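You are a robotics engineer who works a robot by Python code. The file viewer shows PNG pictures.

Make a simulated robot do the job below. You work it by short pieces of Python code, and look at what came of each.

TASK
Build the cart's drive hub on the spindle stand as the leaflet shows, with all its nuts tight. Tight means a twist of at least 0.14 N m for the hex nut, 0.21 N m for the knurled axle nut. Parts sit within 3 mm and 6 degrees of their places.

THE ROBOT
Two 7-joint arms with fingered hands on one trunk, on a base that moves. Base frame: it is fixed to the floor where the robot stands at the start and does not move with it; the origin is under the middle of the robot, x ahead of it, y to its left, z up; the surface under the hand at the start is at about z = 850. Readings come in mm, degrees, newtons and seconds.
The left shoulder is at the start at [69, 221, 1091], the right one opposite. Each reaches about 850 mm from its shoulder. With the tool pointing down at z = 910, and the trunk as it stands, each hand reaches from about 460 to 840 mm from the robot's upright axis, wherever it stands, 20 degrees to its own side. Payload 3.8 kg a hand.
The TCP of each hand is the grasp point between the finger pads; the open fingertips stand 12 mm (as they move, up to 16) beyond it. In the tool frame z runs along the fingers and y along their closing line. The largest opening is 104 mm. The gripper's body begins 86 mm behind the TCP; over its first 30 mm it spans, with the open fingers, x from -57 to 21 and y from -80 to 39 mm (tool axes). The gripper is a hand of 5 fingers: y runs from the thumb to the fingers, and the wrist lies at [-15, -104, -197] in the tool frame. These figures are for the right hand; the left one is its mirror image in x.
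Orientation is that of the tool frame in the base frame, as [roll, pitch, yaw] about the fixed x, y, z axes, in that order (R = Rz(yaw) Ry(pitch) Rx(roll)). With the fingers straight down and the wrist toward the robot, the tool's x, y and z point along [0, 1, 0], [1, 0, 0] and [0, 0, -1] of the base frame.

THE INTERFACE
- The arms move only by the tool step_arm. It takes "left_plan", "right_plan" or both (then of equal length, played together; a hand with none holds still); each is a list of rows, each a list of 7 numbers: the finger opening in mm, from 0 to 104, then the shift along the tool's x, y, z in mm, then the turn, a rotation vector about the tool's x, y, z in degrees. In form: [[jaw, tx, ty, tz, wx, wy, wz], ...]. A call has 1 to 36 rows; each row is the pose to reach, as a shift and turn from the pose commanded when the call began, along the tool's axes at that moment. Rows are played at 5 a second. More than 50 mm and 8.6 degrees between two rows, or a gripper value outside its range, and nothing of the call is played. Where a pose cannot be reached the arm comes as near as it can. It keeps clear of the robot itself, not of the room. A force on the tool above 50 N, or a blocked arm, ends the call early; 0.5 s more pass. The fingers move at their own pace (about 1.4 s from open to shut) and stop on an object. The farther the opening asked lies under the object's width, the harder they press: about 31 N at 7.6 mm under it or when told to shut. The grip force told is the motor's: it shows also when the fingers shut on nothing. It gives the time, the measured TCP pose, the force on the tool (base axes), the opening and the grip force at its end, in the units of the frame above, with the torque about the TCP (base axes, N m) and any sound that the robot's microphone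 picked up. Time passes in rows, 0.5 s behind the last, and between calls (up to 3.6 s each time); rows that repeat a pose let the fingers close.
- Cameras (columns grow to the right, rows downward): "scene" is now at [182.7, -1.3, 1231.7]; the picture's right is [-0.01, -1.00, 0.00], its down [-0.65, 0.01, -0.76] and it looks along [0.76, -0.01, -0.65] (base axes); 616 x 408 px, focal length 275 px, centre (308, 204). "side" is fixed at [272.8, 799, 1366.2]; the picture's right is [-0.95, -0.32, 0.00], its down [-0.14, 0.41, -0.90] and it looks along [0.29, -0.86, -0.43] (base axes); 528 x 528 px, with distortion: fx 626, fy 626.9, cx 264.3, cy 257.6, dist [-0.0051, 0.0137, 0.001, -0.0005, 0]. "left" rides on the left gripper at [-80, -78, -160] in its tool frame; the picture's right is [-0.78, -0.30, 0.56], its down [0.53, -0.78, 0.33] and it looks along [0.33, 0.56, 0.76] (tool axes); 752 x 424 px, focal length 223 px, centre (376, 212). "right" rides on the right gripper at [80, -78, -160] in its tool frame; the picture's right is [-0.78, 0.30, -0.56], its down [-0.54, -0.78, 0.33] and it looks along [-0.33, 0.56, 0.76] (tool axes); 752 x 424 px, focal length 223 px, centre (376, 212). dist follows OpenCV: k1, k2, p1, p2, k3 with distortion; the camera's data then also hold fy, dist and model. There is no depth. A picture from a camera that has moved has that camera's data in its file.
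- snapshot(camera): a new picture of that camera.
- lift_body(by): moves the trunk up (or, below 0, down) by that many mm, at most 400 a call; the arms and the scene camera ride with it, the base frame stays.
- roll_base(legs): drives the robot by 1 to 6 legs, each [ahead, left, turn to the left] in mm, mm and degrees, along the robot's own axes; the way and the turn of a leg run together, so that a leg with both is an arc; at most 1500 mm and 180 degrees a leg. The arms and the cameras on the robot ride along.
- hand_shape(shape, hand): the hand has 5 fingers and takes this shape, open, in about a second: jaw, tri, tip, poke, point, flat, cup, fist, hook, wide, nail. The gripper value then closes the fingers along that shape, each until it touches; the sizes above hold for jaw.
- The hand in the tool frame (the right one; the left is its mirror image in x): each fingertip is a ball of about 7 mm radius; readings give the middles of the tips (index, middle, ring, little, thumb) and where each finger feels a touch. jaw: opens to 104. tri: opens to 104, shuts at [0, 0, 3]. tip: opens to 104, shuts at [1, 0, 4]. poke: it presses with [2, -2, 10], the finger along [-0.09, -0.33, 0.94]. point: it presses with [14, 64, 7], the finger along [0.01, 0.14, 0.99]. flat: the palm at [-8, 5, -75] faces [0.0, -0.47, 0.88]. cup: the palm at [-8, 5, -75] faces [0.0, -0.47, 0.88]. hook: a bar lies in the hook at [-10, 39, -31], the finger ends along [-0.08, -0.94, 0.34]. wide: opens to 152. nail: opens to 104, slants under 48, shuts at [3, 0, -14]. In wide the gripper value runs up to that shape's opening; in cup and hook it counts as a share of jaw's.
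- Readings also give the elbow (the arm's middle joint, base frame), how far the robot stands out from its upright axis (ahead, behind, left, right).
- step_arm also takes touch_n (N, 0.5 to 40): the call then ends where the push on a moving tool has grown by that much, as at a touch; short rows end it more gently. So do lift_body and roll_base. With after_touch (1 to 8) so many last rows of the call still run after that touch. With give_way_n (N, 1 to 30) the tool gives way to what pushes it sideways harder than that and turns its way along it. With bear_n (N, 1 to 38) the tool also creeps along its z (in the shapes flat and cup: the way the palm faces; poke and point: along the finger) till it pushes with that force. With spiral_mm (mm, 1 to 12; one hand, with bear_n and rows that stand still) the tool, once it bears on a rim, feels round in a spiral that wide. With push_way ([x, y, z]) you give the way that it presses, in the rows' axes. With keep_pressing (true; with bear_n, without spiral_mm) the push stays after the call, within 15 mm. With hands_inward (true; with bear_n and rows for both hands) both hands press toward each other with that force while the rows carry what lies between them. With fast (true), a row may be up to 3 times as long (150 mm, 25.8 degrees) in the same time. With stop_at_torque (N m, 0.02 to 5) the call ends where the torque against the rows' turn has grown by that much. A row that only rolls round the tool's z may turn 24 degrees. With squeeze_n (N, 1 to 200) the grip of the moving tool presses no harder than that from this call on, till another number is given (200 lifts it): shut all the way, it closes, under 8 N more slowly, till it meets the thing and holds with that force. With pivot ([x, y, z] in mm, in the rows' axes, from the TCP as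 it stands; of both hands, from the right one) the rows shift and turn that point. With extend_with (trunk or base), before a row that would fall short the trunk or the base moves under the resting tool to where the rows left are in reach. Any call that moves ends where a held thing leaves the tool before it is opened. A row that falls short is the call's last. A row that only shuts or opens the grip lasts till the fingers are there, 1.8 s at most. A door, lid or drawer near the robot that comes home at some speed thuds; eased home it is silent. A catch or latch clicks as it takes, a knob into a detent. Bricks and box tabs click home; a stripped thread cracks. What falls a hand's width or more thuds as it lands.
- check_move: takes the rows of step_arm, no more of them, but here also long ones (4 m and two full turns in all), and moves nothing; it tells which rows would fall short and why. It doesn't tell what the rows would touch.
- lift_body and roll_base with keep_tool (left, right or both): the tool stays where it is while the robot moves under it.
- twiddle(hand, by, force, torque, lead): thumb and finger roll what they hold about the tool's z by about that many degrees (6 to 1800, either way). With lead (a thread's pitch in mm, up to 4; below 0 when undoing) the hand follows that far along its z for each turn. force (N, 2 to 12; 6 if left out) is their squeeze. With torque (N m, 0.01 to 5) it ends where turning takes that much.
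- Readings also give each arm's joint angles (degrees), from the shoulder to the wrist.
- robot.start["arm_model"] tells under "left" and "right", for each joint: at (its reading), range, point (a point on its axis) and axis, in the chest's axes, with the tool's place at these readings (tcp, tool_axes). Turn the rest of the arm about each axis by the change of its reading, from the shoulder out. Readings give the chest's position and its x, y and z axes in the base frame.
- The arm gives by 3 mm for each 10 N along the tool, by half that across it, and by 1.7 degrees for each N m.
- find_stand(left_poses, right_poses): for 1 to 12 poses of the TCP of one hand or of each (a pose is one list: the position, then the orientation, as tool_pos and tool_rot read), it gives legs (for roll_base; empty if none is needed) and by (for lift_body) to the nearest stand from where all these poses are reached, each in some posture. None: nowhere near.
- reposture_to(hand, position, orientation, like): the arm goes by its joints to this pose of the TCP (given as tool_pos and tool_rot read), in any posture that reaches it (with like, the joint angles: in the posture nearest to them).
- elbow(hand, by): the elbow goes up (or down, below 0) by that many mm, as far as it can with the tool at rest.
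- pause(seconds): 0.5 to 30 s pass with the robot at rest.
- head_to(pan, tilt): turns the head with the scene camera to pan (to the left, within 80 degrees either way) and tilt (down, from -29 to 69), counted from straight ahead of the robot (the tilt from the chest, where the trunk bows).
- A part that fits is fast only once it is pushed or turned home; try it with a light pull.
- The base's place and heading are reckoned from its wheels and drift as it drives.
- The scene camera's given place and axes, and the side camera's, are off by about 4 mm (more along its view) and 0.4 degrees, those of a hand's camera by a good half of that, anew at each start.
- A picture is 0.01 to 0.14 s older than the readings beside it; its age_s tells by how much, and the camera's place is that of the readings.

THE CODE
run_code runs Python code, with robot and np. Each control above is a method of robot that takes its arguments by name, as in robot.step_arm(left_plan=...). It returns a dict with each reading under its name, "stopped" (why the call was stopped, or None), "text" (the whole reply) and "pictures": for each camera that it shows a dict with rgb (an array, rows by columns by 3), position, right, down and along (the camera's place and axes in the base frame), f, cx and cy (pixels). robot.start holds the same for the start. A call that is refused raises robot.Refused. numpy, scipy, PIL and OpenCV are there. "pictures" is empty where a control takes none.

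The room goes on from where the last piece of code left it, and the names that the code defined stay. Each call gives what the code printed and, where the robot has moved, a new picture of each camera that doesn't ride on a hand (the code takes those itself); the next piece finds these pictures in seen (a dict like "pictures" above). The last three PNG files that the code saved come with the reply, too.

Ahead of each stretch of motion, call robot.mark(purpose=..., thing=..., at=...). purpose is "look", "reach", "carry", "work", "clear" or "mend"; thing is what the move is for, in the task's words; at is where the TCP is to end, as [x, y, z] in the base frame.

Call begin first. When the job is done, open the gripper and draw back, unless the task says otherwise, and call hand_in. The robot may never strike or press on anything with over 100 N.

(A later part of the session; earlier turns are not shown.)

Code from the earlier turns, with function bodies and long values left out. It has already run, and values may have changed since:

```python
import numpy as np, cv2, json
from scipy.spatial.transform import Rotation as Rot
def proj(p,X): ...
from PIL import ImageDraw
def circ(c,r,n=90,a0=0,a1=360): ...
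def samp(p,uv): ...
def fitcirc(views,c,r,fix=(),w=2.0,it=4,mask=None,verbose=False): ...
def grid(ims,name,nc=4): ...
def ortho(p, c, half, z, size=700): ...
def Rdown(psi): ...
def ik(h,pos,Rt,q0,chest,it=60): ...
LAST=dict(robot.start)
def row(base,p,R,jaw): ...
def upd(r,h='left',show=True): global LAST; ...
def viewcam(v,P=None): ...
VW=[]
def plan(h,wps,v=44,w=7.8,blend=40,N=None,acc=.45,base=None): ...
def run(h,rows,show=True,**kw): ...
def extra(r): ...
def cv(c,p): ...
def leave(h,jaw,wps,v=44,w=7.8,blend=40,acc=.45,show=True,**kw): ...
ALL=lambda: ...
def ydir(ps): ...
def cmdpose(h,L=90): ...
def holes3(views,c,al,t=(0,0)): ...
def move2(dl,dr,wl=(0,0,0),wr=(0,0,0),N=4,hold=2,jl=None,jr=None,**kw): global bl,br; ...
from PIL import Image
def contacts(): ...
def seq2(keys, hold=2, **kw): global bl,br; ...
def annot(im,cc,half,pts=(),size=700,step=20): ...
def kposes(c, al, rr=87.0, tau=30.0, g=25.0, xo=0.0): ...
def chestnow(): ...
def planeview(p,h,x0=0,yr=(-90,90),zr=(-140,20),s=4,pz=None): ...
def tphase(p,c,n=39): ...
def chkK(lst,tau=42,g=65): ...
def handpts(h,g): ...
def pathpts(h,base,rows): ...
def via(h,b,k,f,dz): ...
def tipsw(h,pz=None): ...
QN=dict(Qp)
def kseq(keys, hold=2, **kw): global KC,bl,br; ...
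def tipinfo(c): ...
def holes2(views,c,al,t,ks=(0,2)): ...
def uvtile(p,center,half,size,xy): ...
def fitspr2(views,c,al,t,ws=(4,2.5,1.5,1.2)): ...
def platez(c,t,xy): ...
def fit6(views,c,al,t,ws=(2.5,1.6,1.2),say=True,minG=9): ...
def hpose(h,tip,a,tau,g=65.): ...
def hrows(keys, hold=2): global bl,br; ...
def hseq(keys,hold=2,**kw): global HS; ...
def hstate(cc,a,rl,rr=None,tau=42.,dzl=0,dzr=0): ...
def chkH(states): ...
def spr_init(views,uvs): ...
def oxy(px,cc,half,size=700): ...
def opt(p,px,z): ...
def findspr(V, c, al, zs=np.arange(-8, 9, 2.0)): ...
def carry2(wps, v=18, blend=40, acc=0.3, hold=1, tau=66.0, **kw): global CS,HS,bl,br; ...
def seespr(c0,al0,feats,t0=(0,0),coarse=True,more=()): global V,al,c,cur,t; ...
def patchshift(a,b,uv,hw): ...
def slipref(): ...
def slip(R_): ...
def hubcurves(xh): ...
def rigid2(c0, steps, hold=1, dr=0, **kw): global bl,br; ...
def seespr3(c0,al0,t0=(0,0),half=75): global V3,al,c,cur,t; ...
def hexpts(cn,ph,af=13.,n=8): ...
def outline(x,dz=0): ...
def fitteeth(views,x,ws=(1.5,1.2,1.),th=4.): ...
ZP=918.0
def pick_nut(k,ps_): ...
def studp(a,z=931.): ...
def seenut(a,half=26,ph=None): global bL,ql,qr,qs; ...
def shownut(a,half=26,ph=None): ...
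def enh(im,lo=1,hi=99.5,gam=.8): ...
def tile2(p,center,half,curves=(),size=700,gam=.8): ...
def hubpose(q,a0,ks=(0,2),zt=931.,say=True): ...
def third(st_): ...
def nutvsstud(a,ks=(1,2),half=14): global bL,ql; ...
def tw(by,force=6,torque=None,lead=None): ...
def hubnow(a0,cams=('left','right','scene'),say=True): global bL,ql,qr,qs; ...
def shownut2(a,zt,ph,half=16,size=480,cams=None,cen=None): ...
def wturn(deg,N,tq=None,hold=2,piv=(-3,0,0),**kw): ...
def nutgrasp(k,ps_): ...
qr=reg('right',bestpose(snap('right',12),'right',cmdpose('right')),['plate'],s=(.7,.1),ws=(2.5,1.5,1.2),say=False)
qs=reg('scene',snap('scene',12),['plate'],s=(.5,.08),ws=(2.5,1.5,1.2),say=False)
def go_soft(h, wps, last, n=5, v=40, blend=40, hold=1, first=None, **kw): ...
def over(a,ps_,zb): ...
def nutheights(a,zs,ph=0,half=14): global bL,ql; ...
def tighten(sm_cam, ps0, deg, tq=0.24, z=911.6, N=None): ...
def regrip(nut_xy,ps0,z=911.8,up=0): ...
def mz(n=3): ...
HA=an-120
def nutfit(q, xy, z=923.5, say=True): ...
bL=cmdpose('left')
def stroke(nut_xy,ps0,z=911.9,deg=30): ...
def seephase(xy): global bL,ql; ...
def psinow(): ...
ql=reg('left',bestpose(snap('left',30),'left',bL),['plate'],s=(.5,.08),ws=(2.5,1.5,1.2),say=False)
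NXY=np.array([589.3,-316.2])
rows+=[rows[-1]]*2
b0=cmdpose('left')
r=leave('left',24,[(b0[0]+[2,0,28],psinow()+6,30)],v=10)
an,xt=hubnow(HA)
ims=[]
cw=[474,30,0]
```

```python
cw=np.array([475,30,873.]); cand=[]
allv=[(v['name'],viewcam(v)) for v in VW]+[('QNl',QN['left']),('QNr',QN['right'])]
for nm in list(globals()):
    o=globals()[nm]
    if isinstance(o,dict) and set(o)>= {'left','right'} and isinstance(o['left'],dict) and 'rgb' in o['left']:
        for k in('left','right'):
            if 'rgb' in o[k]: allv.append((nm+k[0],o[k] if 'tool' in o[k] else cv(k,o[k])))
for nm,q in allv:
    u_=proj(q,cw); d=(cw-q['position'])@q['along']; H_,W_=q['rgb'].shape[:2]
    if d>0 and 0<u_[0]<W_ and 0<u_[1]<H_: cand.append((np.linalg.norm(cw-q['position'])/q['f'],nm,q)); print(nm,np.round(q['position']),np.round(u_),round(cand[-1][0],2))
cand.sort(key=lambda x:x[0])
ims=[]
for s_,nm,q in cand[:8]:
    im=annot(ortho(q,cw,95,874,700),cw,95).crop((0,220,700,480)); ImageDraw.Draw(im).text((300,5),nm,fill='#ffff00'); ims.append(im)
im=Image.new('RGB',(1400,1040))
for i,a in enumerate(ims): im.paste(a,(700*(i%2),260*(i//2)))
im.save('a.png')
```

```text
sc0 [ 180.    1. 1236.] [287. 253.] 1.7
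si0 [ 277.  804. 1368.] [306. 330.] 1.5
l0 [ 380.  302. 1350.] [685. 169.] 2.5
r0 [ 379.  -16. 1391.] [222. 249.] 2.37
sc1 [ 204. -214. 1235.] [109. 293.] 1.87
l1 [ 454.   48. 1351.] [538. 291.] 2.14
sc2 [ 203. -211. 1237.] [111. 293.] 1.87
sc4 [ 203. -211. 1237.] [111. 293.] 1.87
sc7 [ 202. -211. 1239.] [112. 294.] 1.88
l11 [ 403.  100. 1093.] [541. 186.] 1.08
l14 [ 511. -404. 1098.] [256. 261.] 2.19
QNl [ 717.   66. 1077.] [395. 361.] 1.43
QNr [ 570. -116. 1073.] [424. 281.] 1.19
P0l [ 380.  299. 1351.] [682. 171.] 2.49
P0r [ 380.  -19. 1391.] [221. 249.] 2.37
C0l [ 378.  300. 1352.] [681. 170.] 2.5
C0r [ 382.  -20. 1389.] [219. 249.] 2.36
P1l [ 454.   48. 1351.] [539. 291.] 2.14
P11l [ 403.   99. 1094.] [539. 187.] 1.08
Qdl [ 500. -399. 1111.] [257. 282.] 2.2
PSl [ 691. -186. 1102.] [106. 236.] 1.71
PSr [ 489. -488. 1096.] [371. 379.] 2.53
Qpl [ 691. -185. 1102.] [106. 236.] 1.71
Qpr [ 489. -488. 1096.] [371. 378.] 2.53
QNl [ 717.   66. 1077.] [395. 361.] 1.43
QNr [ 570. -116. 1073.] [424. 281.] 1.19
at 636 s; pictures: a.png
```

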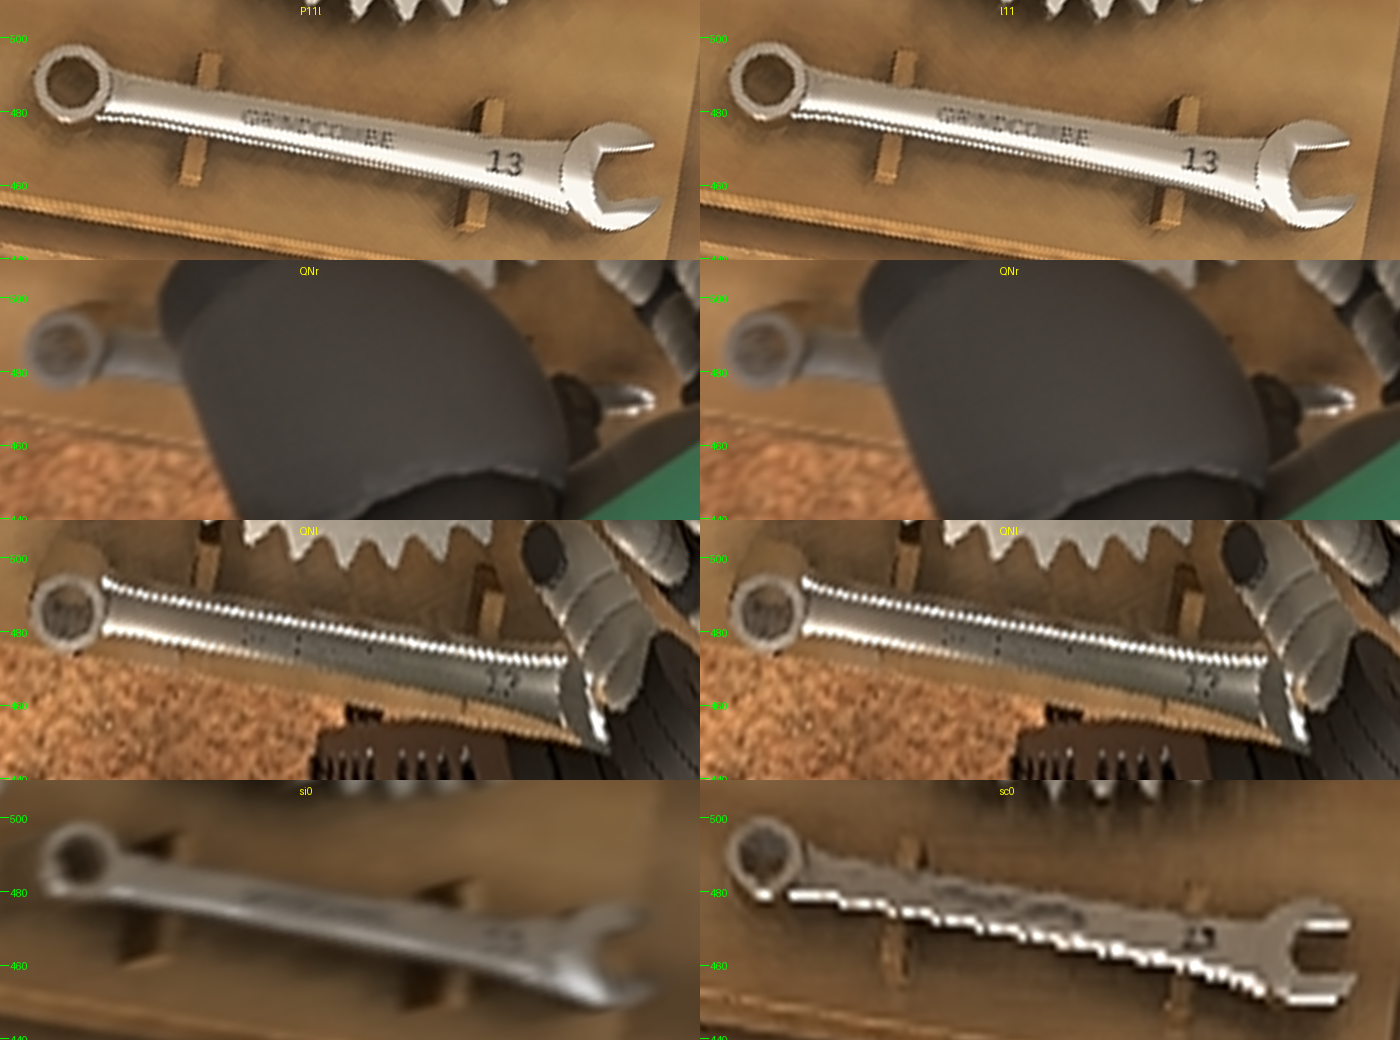

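```python
def nutfit2(q,xy0,z=922.9,say=True):
    # centre and phase of a seated nut from its top hexagon and the stud's top
    best=[]; a=np.linspace(0,2*np.pi,20,endpoint=False); e=np.stack([np.cos(a),np.sin(a),0*a],1)
    def es(P3,c3):
        u_=proj(q,P3); n=u_-proj(q,c3); n/=np.linalg.norm(n,axis=1)[:,None]; return np.minimum(np.linalg.norm(samp(q,u_+.6*n)-samp(q,u_-.6*n),axis=-1),70).mean()
    for dx in np.arange(-3,3.1,.3):
        for dy in np.arange(-3,3.1,.3):
            xy=np.array(xy0[:2])+[dx,dy]; c3=np.r_[xy,931]; best.append((es(c3+3*e,c3),*xy))
    best.sort(reverse=True); out=[]
    for s0,x_,y_ in best[:40]:
        for ph in range(0,60,3):
            c3=np.array([x_,y_,z]); cb=np.array([x_,y_,ZP-.3]); out.append((.6*s0+es(hexpts(c3,ph,n=5),c3)+.5*es(hexpts(cb,ph,n=5),cb),x_,y_,ph))
    out.sort(reverse=True); b=out[0]
    if say: print(np.round(out[:3],1).tolist())
    return np.array(b[1:3]),b[3]
NUTS={}; ims=[]
for k in range(3):
    xy,ph=nutfit2(ql,xt[:2]+54.1*ydir(an+120*k)[:2]); NUTS[k]=(xy,ph); ce=np.r_[xy,922.9]
    ims.append(tile2(ql,np.r_[xy,924],13,[hexpts(ce,ph),hexpts(np.r_[xy,ZP],ph),circ(np.r_[xy,931],3,20)],480))
grid(ims,'a.png',3)
b0=cmdpose('left'); WG=np.array([475.7,35.9,875.3])
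def chkL(lst): return robot.check_move(left_plan=[row(b0,p_,Rdown(s_),30) for p_,s_ in lst])['text'].split('\nleft finger')[0]
print('pick',chkL([([560,-150,980],-50),(WG+[0,0,40],-9.5),(WG,-9.5)]))
for k in range(3):
    xy,ph=NUTS[k]; th=an+120*k
    for m in range(-3,9):
        h_=ph-195+60*m; be=(h_-th+180)%360-180
        if abs(be)<80 and -180<h_-90<110:
            P0=np.r_[xy,925]; print(k,'h',h_,'beta',round(be),chkL([(WG+[0,0,100],-9.5),(P0+80*ydir(h_)+[0,0,60],h_-90),(P0+92*ydir(h_),h_-90),(P0+80*ydir(h_),h_-90),(P0+80*ydir(h_-20),h_-110)])[:150])
```

```text
[[59.5, 588.1, -314.3, 51.0], [59.0, 588.1, -314.3, 30.0], [58.8, 588.1, -314.3, 54.0]]
[[129.4, 518.4, -257.0, 6.0], [127.4, 518.4, -257.0, 9.0], [127.3, 518.4, -257.0, 3.0]]
[[119.2, 501.2, -349.1, 51.0], [119.1, 501.2, -349.1, 54.0], [118.4, 501.2, -348.5, 54.0]]
pick left hand would fall short: row 2, 3 (row 2: joint 4 at its end (1 is at the shoulder); short by 5.0 mm and 1.0 degrees; the last pose is in reach with the trunk moved by 50.0 mm; with extend_with the robot looks for a place from which the rows are in reach)
0 h -84 beta -73 left hand would fall short: row 2, 3, 4, 5 (row 2: the arm is stretched; short by 77.0 mm and 28.0 degrees; no clear posture reaches the last pose fro
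0 h -24 beta -13 left hand would fall short: row 2, 3, 4, 5 (row 2: the arm is stretched; short by 27.0 mm and 7.0 degrees; no clear posture reaches the last pose from
0 h 36 beta 47 every row is in reach
1 h 51 beta -58 every row is in reach
1 h 111 beta 2 every row is in reach
1 h 171 beta 62 every row is in reach
2 h -84 beta 47 left hand would fall short: row 2, 3, 4, 5 (row 2: joint 2 at its end (1 is at the shoulder); short by 43.0 mm and 15.0 degrees; no clear posture reac
2 h 156 beta -73 every row is in reach
at 636 s; pictures: scene, side, a.png
```

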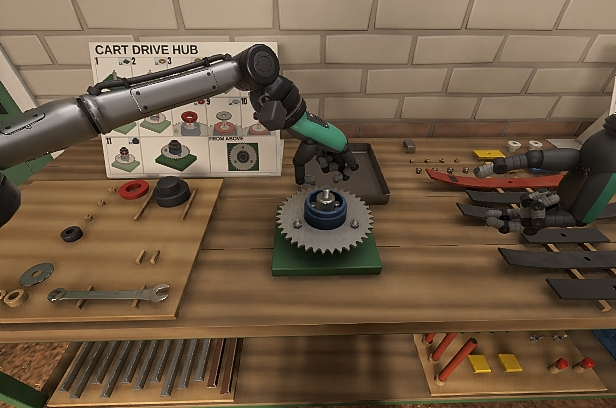

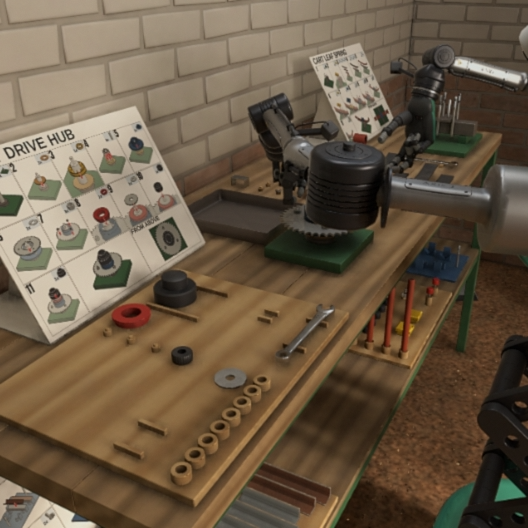

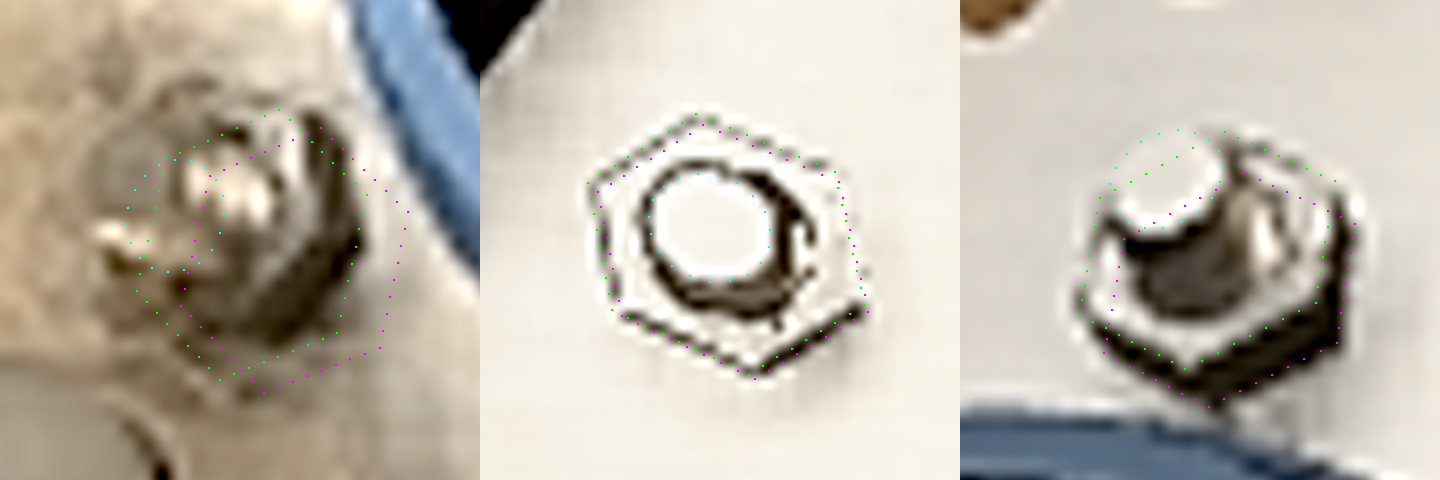

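```python
NUTS[0]=(np.array([589.9,-317.0]),21)
cp_,cR_=chestnow(); q0=np.array(LAST['left_joint angles'],float)
for dz in (0,30,50):
    ch_=(cp_+[0,0,dz],cR_); out=[]
    q,e=ik('left',[560,-150,980],Rdown(-50),q0,ch_,it=100); q,e=ik('left',WG,Rdown(-9.5),q,ch_,it=150); out.append(('pick',round(e,1),np.round(q))); qp=q
    for k,h_ in((0,6),(1,111),(1,51),(2,157)):
        xy=NUTS[k][0]; q=qp
        for L_,hh in((92,h_),(80,h_-20)):
            q,e=ik('left',np.r_[xy,925]+L_*ydir(hh),Rdown(hh-90),q,ch_,it=150); out.append((k,hh,round(e,1),np.round(q)))
    print(dz); [print('  ',*o) for o in out]
P0=np.r_[NUTS[0][0],925]
for L_ in (80,65): print(chkL([(P0+L_*ydir(6)+[0,0,60],-84),(P0+(L_+12)*ydir(6),-84),(P0+L_*ydir(6),-84),(P0+L_*ydir(-6),-96),(P0+L_*ydir(-14),-104)]))
```

```text
0
   pick 14.2 [ 69. 101. -64. 143.  58. -58.  57.]
   0 6 0.0 [ 94.   7. -62.  43.  89. -75. -44.]
   0 -14 12.5 [103. -13. -56.   3.  92. -85. -78.]
   1 111 0.0 [ 124.   35. -105.  126.   71.  -97.  120.]
   1 91 0.0 [112.  44. -95. 125.  60. -89.  93.]
   1 51 0.0 [ 90.  49. -72. 112.  66. -70.  34.]
   1 31 0.0 [ 88.  43. -69. 101.  78. -66.   8.]
   2 157 0.0 [ 135.  -11. -113.   88.  115. -101.  162.]
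   2 137 0.0 [ 133.   -2. -111.   98.  100.  -98.  148.]
30
   pick 6.4 [ 63. 100. -65. 143.  50. -55.  61.]
   0 6 0.0 [ 90.   8. -61.  43.  88. -73. -45.]
   0 -14 11.6 [100. -14. -55.   3.  91. -83. -80.]
   1 111 0.0 [ 118.   35. -106.  126.   66.  -97.  121.]
   1 91 0.0 [106.  44. -95. 125.  55. -89.  94.]
   1 51 0.0 [ 84.  49. -71. 112.  62. -69.  34.]
   1 31 0.0 [ 84.  43. -69. 102.  75. -65.   7.]
   2 157 0.0 [ 131.  -11. -115.   88.  112. -100.  164.]
   2 137 0.0 [ 128.   -2. -112.   99.   96.  -98.  150.]
50
   pick 0.0 [ 59.  99. -66. 143.  45. -53.  63.]
   0 6 0.0 [ 88.   7. -61.  43.  87. -71. -47.]
   0 -14 12.4 [ 98. -14. -55.   3.  91. -81. -81.]
   1 111 0.0 [ 114.   35. -106.  126.   62.  -97.  122.]
   1 91 0.0 [102.  44. -94. 125.  51. -89.  94.]
   1 51 0.0 [ 80.  48. -69. 112.  59. -68.  34.]
   1 31 0.0 [ 81.  42. -68. 101.  72. -63.   6.]
   2 157 0.0 [ 127.  -12. -115.   88.  110.  -99.  165.]
   2 137 0.0 [ 125.   -2. -112.   98.   93.  -97.  151.]
left hand would fall short: row 5 (row 5: the arm is stretched; short by 7.0 mm and 5.0 degrees; the last pose is in reach with the trunk moved by -50.0 mm; with extend_with the robot looks for a place from which the rows are in reach)
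every row is in reach
at 636 s; pictures: scene, side
```

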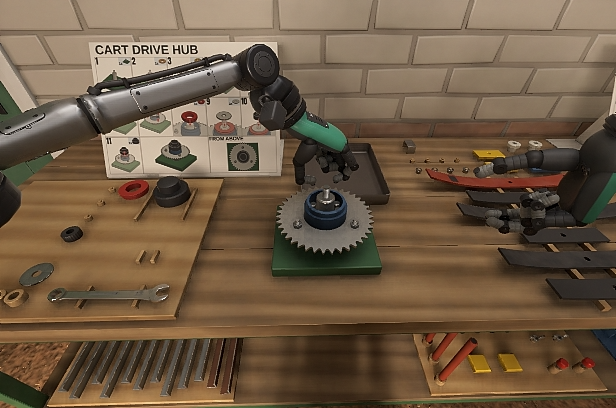

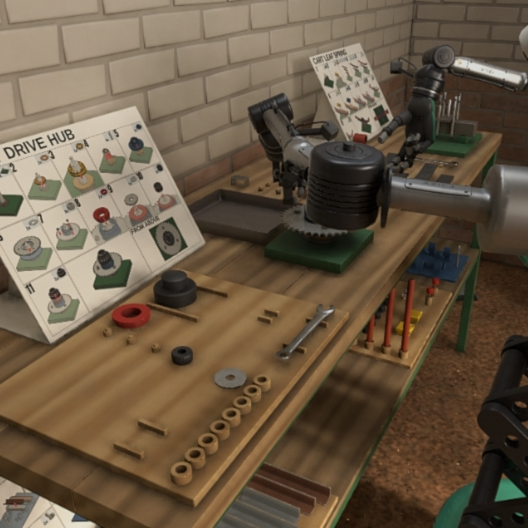

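```python
WO=np.array([462.5,-43.0,0]); 
for L_ in (56,62,68,80):
    g_=WO+L_*ydir(80.5)+[0,0,875.3]
    print(L_,chkL([([560,-150,980],-50),(g_+[30,0,50],-9.5),(g_+[10,0,20],-9.5),(g_,-9.5)])[:170])
    print('   ',chkL([([560,-150,980],-50),(g_+[30,0,50],-9.5),(g_,-9.5)])[:170])
```

```text
56 left hand would fall short: row 4 (row 4: joint 4 at its end (1 is at the shoulder); short by 23.0 mm and 0.0 degrees; the last pose is in reach with the trunk moved by 5
    left hand would fall short: row 3 (row 3: joint 4 at its end (1 is at the shoulder); short by 20.0 mm and 0.0 degrees; the last pose is in reach with the trunk moved by 5
62 left hand would fall short: row 4 (row 4: joint 4 at its end (1 is at the shoulder); short by 19.0 mm and 0.0 degrees; the last pose is in reach with the trunk moved by 5
    left hand would fall short: row 3 (row 3: joint 4 at its end (1 is at the shoulder); short by 16.0 mm and 0.0 degrees; the last pose is in reach with the trunk moved by 5
68 left hand would fall short: row 4 (row 4: joint 4 at its end (1 is at the shoulder); short by 12.0 mm and 0.0 degrees; the last pose is in reach with the trunk moved by 5
    left hand would fall short: row 3 (row 3: joint 4 at its end (1 is at the shoulder); short by 11.0 mm and 0.0 degrees; the last pose is in reach with the trunk moved by 5
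80 left hand would fall short: row 4 (row 4: joint 4 at its end (1 is at the shoulder); short by 6.0 mm and 0.0 degrees; the last pose is in reach with the trunk moved by 50
    left hand would fall short: row 3 (row 3: joint 4 at its end (1 is at the shoulder); short by 6.0 mm and 0.0 degrees; the last pose is in reach with the trunk moved by 50
at 636 s; pictures: scene, side
```

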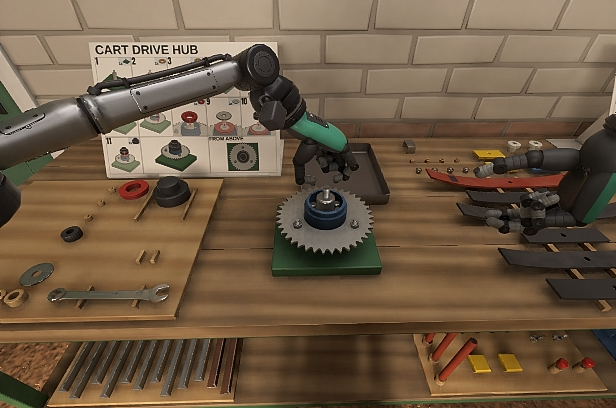

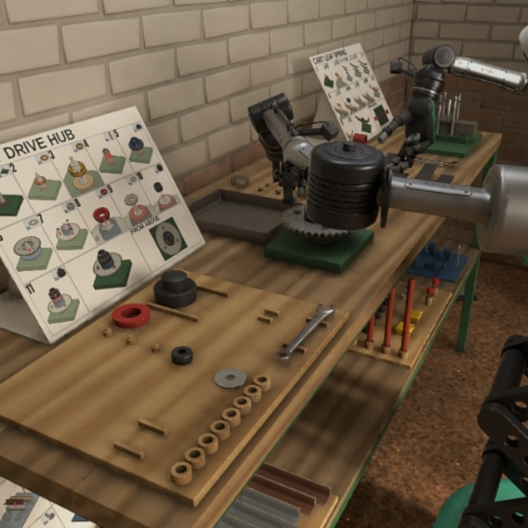

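```python
print({k:(v if not isinstance(v,(dict,)) else list(v.keys())) for k,v in LAST.items() if k not in ('pictures',)} if isinstance(LAST,dict) else LAST)
from PIL import Image
ps=robot.snapshot(camera='scene'); pd=robot.snapshot(camera='side')
Image.fromarray(ps['pictures']['scene']['rgb']).resize((1232,816),Image.LANCZOS).save('sc.png')
Image.fromarray(pd['pictures']['side']['rgb']).resize((1056,1056),Image.LANCZOS).save('sd.png')
```

```text
{'stopped': None, 'text': "time_s: 635.8\nleft_tool_pos: [595.6, -318.5, 936.6]\nleft_tool_rot: [179.9, 0.0, -1.5]\nleft_force: [0.2, -0.2, 0.5]\nleft_moment: [0.03, -0.03, 0.0]\nleft_finger_gap: 28.8\nleft_grasp_force: 0.0\nleft_shape: nail\nleft_fingertips: [[-1.8, 21.8, -12.7], [8.9, -3.5, -46.8], [25.5, -6.7, -56.2], [35.8, -7.3, -62.1], [-2.1, -23.3, -15.8]]\nleft_joint angles: [105.3, 21.4, -88.5, 71.4, 113.0, -62.5, -35.7]\nleft_elbow: [427.8, 55.0, 1111.3]\nright_tool_pos: [448.7, -520.2, 996.3]\nright_tool_rot: [-120.0, 0.2, -32.8]\nright_force: [0.9, -0.3, 0.1]\nright_moment: [0.01, 0.0, 0.0]\nright_finger_gap: 65.0\nright_grasp_force: 0.1\nright_shape: tri\nright_fingertips: [[8.0, 40.2, 4.1], [-8.8, 40.1, 4.4], [-24.7, -7.1, -55.7], [-36.6, -7.5, -61.1], [-0.1, -39.4, 3.5]]\nright_joint angles: [94.9, 82.8, -67.2, 114.0, -70.8, 86.1, -34.1]\nright_elbow: [66.2, -698.2, 1098.2]\nleft joints allow a turn about the tool's z of: [40.0, -170.0]\ntrunk travel left (down, up): [-177.0, 279.0]\nrobot x, y, heading: [25.8, -176.5, -9.9]\nstands out: [649.0, 358.0, 368.0, 574.0]\nchest position: [55.3, -183.1, 1102.6]\nchest axes: [[0.9639, -0.1725, -0.203], [0.1762, 0.9844, 0.0], [0.1998, -0.0358, 0.9792]]\nhead pan, tilt: [-0.9, 28.6]", 'time_s': 635.8, 'left_tool_pos': [595.6, -318.5, 936.6], 'left_tool_rot': [179.9, 0.0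, -1.5], 'left_force': [0.2, -0.2, 0.5], 'left_moment': [0.03, -0.03, 0.0], 'left_finger_gap': 28.8, 'left_grasp_force': 0.0, 'left_shape': 'nail', 'left_fingertips': [[-1.8, 21.8, -12.7], [8.9, -3.5, -46.8], [25.5, -6.7, -56.2], [35.8, -7.3, -62.1], [-2.1, -23.3, -15.8]], 'left_joint angles': [105.3, 21.4, -88.5, 71.4, 113.0, -62.5, -35.7], 'left_elbow': [427.8, 55.0, 1111.3], 'right_tool_pos': [448.7, -520.2, 996.3], 'right_tool_rot': [-120.0, 0.2, -32.8], 'right_force': [0.9, -0.3, 0.1], 'right_moment': [0.01, 0.0, 0.0], 'right_finger_gap': 65.0, 'right_grasp_force': 0.1, 'right_shape': 'tri', 'right_fingertips': [[8.0, 40.2, 4.1], [-8.8, 40.1, 4.4], [-24.7, -7.1, -55.7], [-36.6, -7.5, -61.1], [-0.1, -39.4, 3.5]], 'right_joint angles': [94.9, 82.8, -67.2, 114.0, -70.8, 86.1, -34.1], 'right_elbow': [66.2, -698.2, 1098.2], 'trunk travel left (down, up)': [-177.0, 279.0], 'robot x, y, heading': [25.8, -176.5, -9.9], 'stands out': [649.0, 358.0, 368.0, 574.0], 'chest position': [55.3, -183.1, 1102.6], 'chest axes': [[0.9639, -0.1725, -0.203], [0.1762, 0.9844, 0.0], [0.1998, -0.0358, 0.9792]], 'head pan, tilt': [-0.9, 28.6], 'arm_model': ['left', 'right'], "left joints allow a turn about the tool's z of": [40.0, -170.0], "right joints allow a turn about the tool's z of": [300.0, -90.0], 'left_mean force': [10.56, -3.93, 11.33], 'left_touch': [[-5.9, 3.2, -6.3], None, None, None, [-4.9, -4.9, -6.9]], 'right_mean force': [0.32, 0.26, -0.02], 'stopped in row 8 (left hand)': "the force on the tool changed by as much as was asked; the commanded pose now lies on the row's line, as far along as the tool got", 'stopped in row 9 (left hand)': "the force on the tool changed by as much as was asked; the commanded pose now lies on the row's line, as far along as the tool got", 'stopped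 in row 11 (left hand)': "the force on the tool changed by as much as was asked; the commanded pose now lies on the row's line, as far along as the tool got", 'stopped in row 7 (left hand)': "the force on the tool changed by as much as was asked; the commanded pose now lies on the row's line, as far along as the tool got", 'stopped in row 18 (left hand)': "the force on the tool changed by as much as was asked; the commanded pose now lies on the row's line, as far along as the tool got", 'right_touch': [[8.2, 34.8, 8.0], [-6.7, 34.5, 10.3], None, None, None], 'stopped in row 16 (right hand)': "the force on the tool changed by as much as was asked; the commanded pose now lies on the row's line, as far along as the tool got", 'stopped in row 4 (left hand)': "the force on the tool changed by as much as was asked; the commanded pose now lies on the row's line, as far along as the tool got", 'fingers rolled': 238.0, 'strokes': 9, 'stopped in row 10 (left hand)': "the force on the tool changed by as much as was asked; the commanded pose now lies on the row's line, as far along as the tool got"}
at 636 s; pictures: sc.png, sd.png
```

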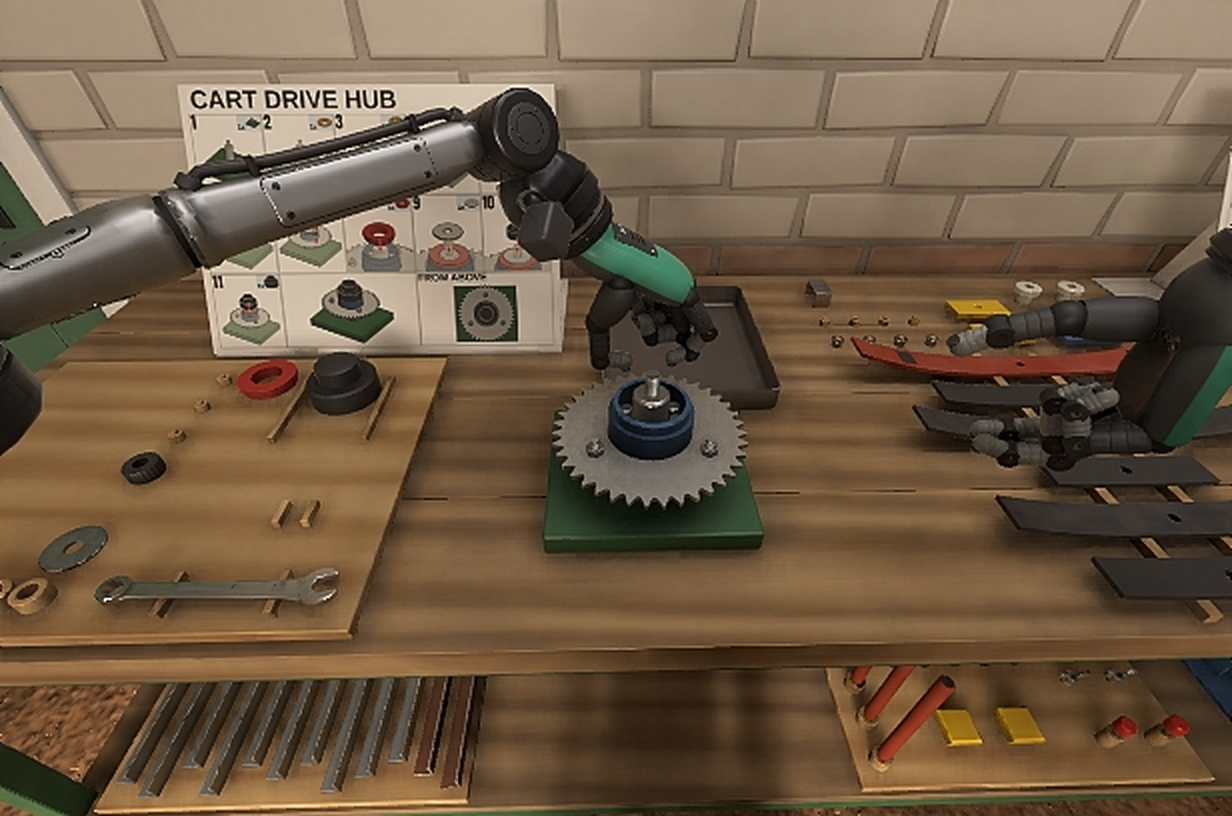

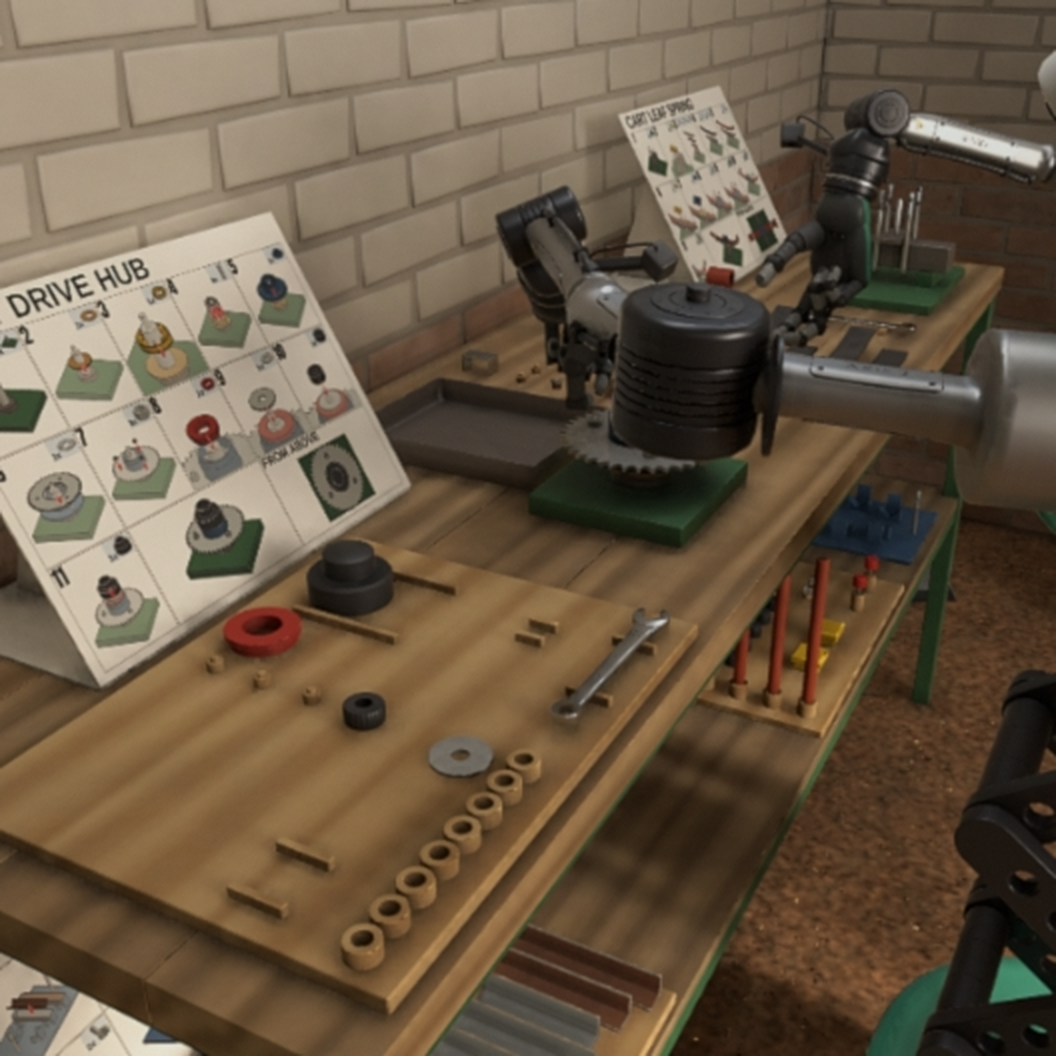

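```python
b0=cmdpose('left'); print(b0[0])
N3={1:(np.array([501.2,-349.1]),229.4,52),2:(np.array([518.4,-257.0]),109.4,6),3:(np.array([589.9,-317.0]),-10.6,21)}
def uv(a): return np.array([np.cos(np.radians(a)),np.sin(np.radians(a))])
def wtcp(k,h,L=80,back=0,z=923.3): return np.r_[N3[k][0]+(L)*uv(h)-back*uv(h+195),z]
for k,h in [(3,66),(3,6),(2,51),(2,111),(2,171),(1,157),(1,217)]:
    for L in (80,):
        t=chkL([(wtcp(k,h,L,20,960),h-90),(wtcp(k,h,L,20),h-90),(wtcp(k,h,L,0),h-90),(wtcp(k,h-15,L,0),h-105)])
        print(k,h,L,wtcp(k,h,L),t[:420].replace('\n',' | '));print()
print(chkL([((475.7,35.9,930),-9.5),((475.7,35.9,875.3),-9.5)]))
print(robot.find_stand(left_poses=[[475.7,35.9,875.3,180,0,80.5]]+[[*wtcp(k,h,80,bk),180,0,h] for k,h in [(3,66),(2,51),(1,157)] for bk in (0,20)])['text'])
print(robot.find_stand(left_poses=[[475.7,35.9,875.3,180,0,80.5]]+[[*wtcp(k,h,80,bk),180,0,h] for k,h in [(3,66),(2,51)] for bk in (0,20)])['text'])
print(np.round(Rot.from_matrix(Rdown(-9.5)).as_euler('xyz',degrees=True),1))
```

```text
[ 594.5  -317.22  937.58]
3 66 80 [ 622.44 -243.92  923.3 ] every row is in reach

3 6 80 [ 669.46 -308.64  923.3 ] every row is in reach

2 51 80 [ 568.75 -194.83  923.3 ] every row is in reach

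2 111 80 [ 489.73 -182.31  923.3 ] every row is in reach

2 171 80 [ 439.38 -244.49  923.3 ] every row is in reach

1 157 80 [ 427.56 -317.84  923.3 ] every row is in reach

1 217 80 [ 437.31 -397.25  923.3 ] left hand would fall short: row 1, 2, 3, 4 (row 1: joint 2, 6 at its end (1 is at the shoulder); short by 77.0 mm and 56.0 degrees; no clear posture reaches the last pose from here; it does with the base 100.0 mm ahead and 0.0 to the left; it does with the tool turned by [-14.0, -6.0, 0.0] degrees about the base axes; with extend_with the robot looks for a place from which the rows are in reach)

left hand would fall short: row 2 (row 2: joint 4 at its end (1 is at the shoulder); short by 46.0 mm and 0.0 degrees; the last pose is in reach with the trunk moved by 50.0 mm; with extend_with the robot looks for a place from which the rows are in reach)
legs: [[0.0, -75.0, 0.0]]
by: 0.0
legs: []
by: 100.0
[180.    0.   80.5]
at 636 s; pictures: scene, side
```

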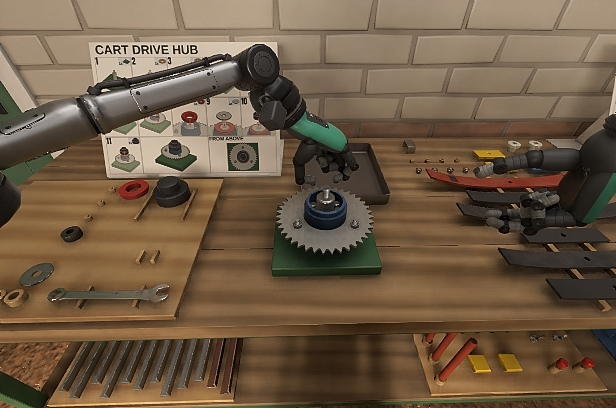

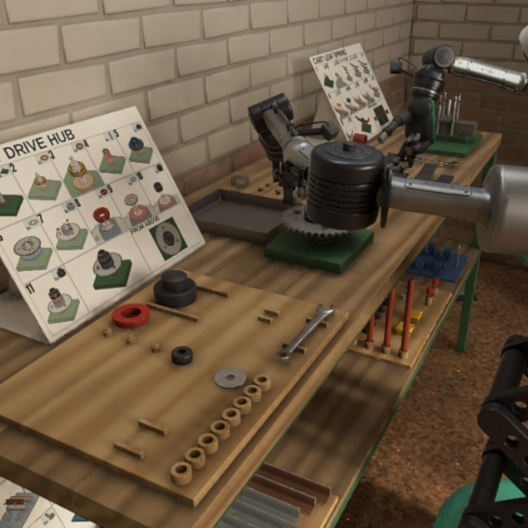

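```python
a_,x_=hubnow(-10.6); print(a_,x_)
ims=[]
for q in (ql,qr,qs):
    for k in (3,2,1):
        xy=N3[k][0]; ce=np.r_[xy,922.9]
        ims.append(tile2(q,ce,13,[hexpts(ce,N3[k][2],n=4)],400))
grid(ims,'a.png',3)
print(ql['position'],qr['position'],qs['position'])
```

```text
teeth [ 536.39 -306.49  917.78    0.21    0.28  -38.32] 1562 0.24
-10.616692569906636 [ 536.39 -306.49  917.78    0.21    0.28  -38.32]
[ 515.79 -236.73 1097.67] [ 464.11 -645.31 1141.31] [ 202.4  -211.29 1238.32]
at 636 s; pictures: scene, side, a.png
```

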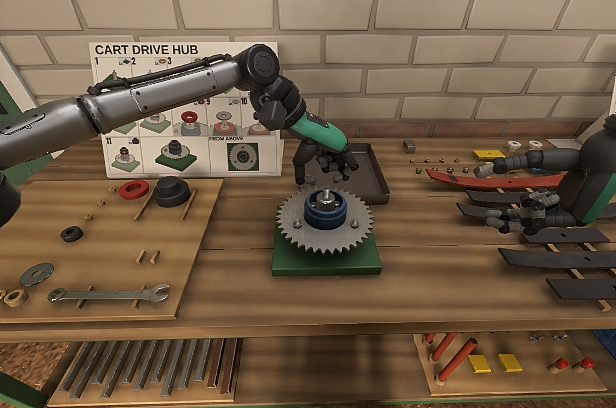

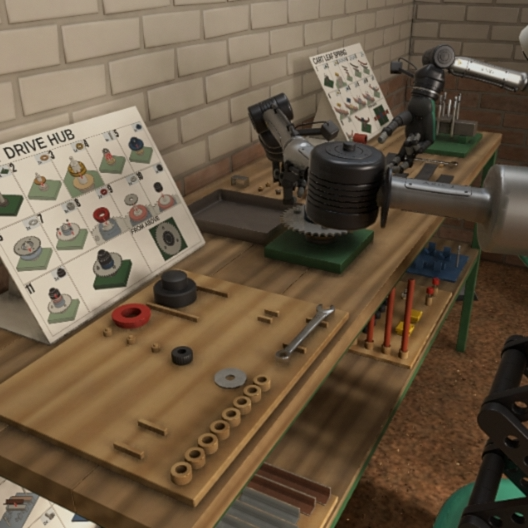

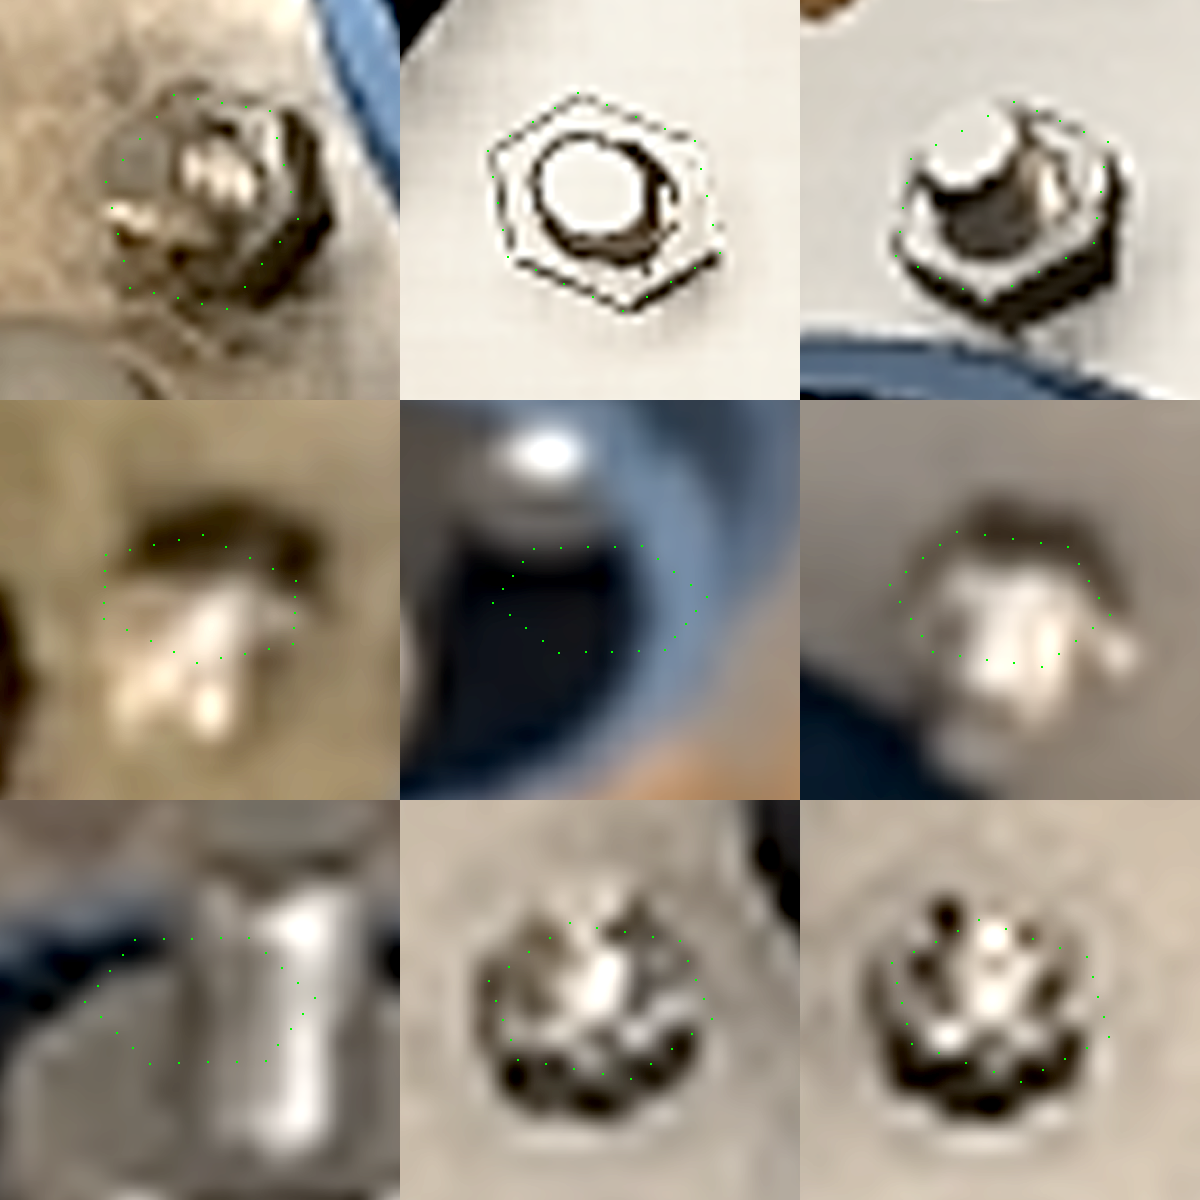

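```python
def hexfit(q,xy,ph0,say=True):
    # silhouette of the hex prism (top 922.9, bottom 918) + top outline, by edge strength
    def score(x):
        s=0;n_=0
        for zz,top in ((922.9,True),(918.0,False)):
            for k in range(6):
                a0=np.r_[x[:2],zz]+7.506*ydir(x[2]+60*k); a1=np.r_[x[:2],zz]+7.506*ydir(x[2]+60*k+60); nn=ydir(x[2]+60*k+30)
                if not top and (q['position']-a0)@nn<25: continue
                P=a0+np.linspace(.12,.88,10)[:,None]*(a1-a0); u=proj(q,P); t=u[-1]-u[0]; n=np.array([t[1],-t[0]])/np.linalg.norm(t)
                c=samp(q,u).mean(-1); a=samp(q,u+.8*n).mean(-1); b=samp(q,u-.8*n).mean(-1)
                s+=np.sqrt(abs(a-b)+.7*np.maximum(0,(a+b)/2-c)*2).sum()
        return s
    best=[]
    for dx in np.arange(-1.2,1.21,.15):
        for dy in np.arange(-1.2,1.21,.15):
            for ph in np.arange(ph0-10,ph0+10.1,1.): best.append((score(np.r_[xy+[dx,dy],ph]),xy[0]+dx,xy[1]+dy,ph))
    best=np.array(sorted(best,reverse=True)); m=best[:8].mean(0)
    if say: print(m,best[:8,3])
    return m[1:]
ims=[];HF={}
for k in (3,2,1):
    x=hexfit(ql,N3[k][0],N3[k][2]); HF[k]=x; ce=np.r_[x[:2],922.9]
    ims.append(tile2(ql,ce,12,[hexpts(ce,x[2],n=8),hexpts(ce-[0,0,4.9],x[2],n=4)],500))
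for k in (3,2,1):
    ims.append(enh(ortho(ql,HF[k][:2],12,922.9,500)))
grid(ims,'a.png',3)
```

```text
[ 474.49  589.17 -317.77   29.62] [29. 29. 29. 29. 30. 31. 31. 29.]
[ 567.45  518.21 -256.85    5.5 ] [4. 6. 5. 7. 6. 3. 6. 7.]
[ 888.75  501.05 -348.82   49.88] [49. 50. 51. 48. 52. 49. 50. 50.]
at 636 s; pictures: a.png
```

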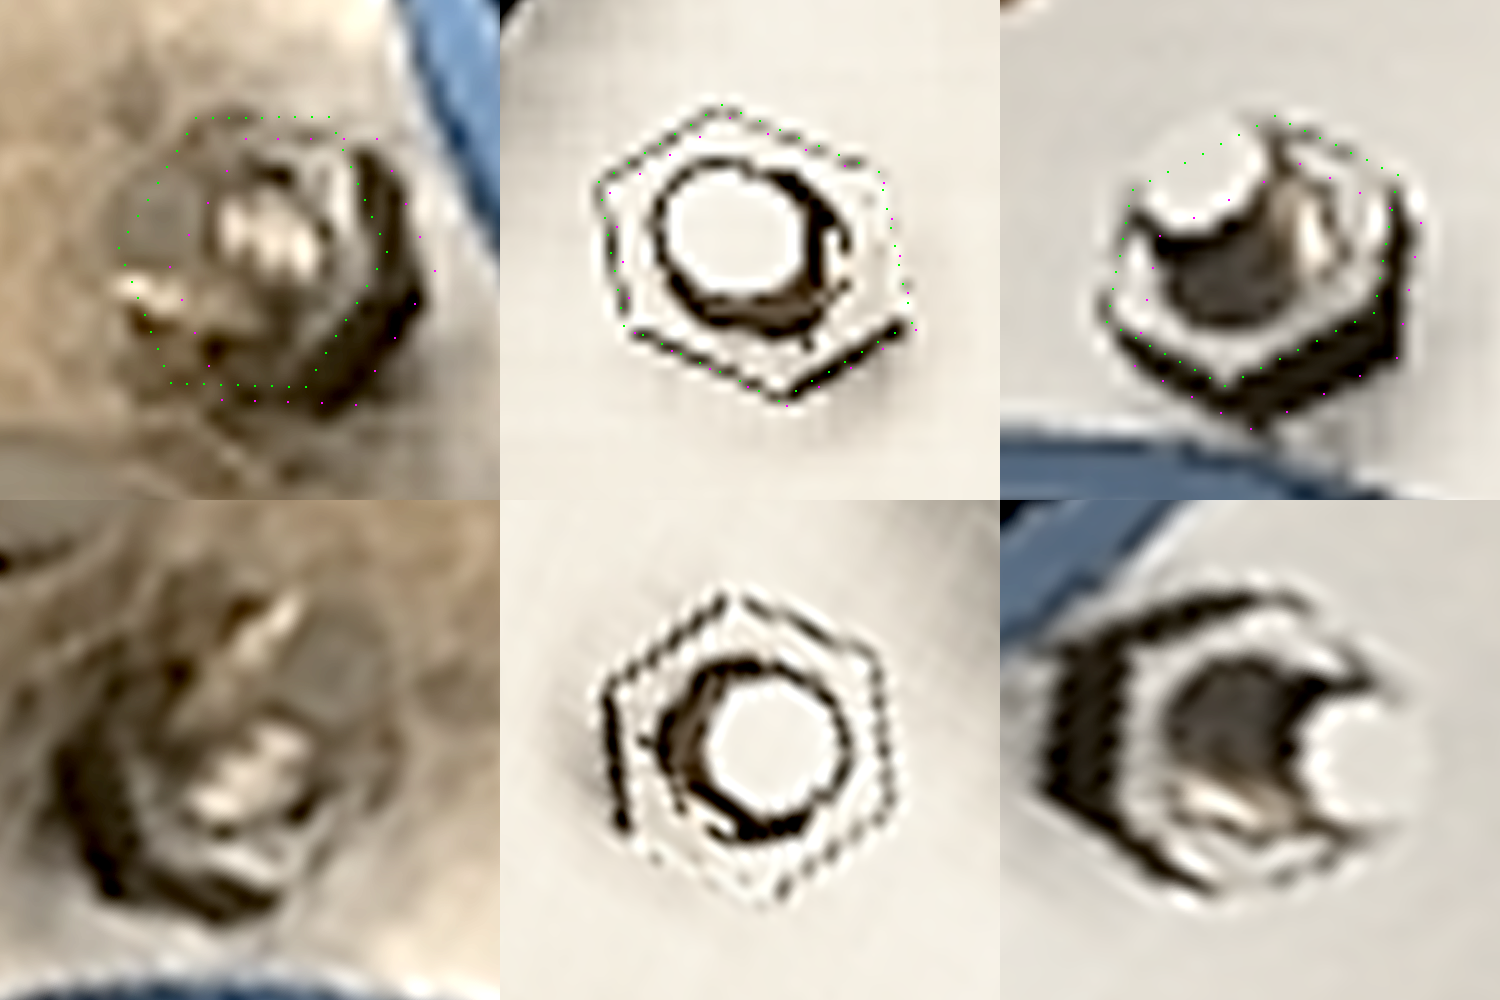

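```python
robot.mark(purpose='reach',thing='wrench for the hex nuts',at=[475.7,35.9,875.3])
r=robot.lift_body(by=70); upd(r,'both'); print(r['chest position'],r['chest axes'],r['left_joint angles'],r['left_elbow'])
b0=cmdpose('left'); print(b0[0])
rows=plan('left',[((560,-170,1010),-55,60),((475.7,35.9,960),-9.5,40),((475.7,35.9,875.3),-9.5,30)],base=b0)
print(len(rows),robot.check_move(left_plan=rows)['text'][:600])
```

```text
t 637.2 stopped: None
  left [594.7, -318.2, 1004.9] [179.8, 0.3, -1.6] F [-0.8, -0.6, -0.2] M [0.01, 0.02, -0.01] gap 28.8 grip 0.0
  right [449.5, -521.3, 1065.6] [-120.1, 0.4, -32.7] F [-0.4, -0.4, -0.3] M [-0.02, 0.01, 0.01] gap 65.0 grip 0.1
[29.5, -179.3, 1175.8] [[0.9777, -0.175, -0.1162], [0.1762, 0.9844, 0.0002], [0.1143, -0.0207, 0.9932]] [79.5, 10.0, -51.4, 61.8, 80.5, -82.1, -38.8] [393.3, 10.3, 1104.9]
[ 594.45 -317.22 1007.51]
15 every row is in reach
left fingertips at the last pose, as now bent (base frame): [[497.0, 30.0, 889.0], [474.0, 45.0, 923.0], [473.0, 62.0, 932.0], [474.0, 73.0, 938.0], [453.0, 38.0, 891.0]]
at 637 s; pictures: scene, side
```

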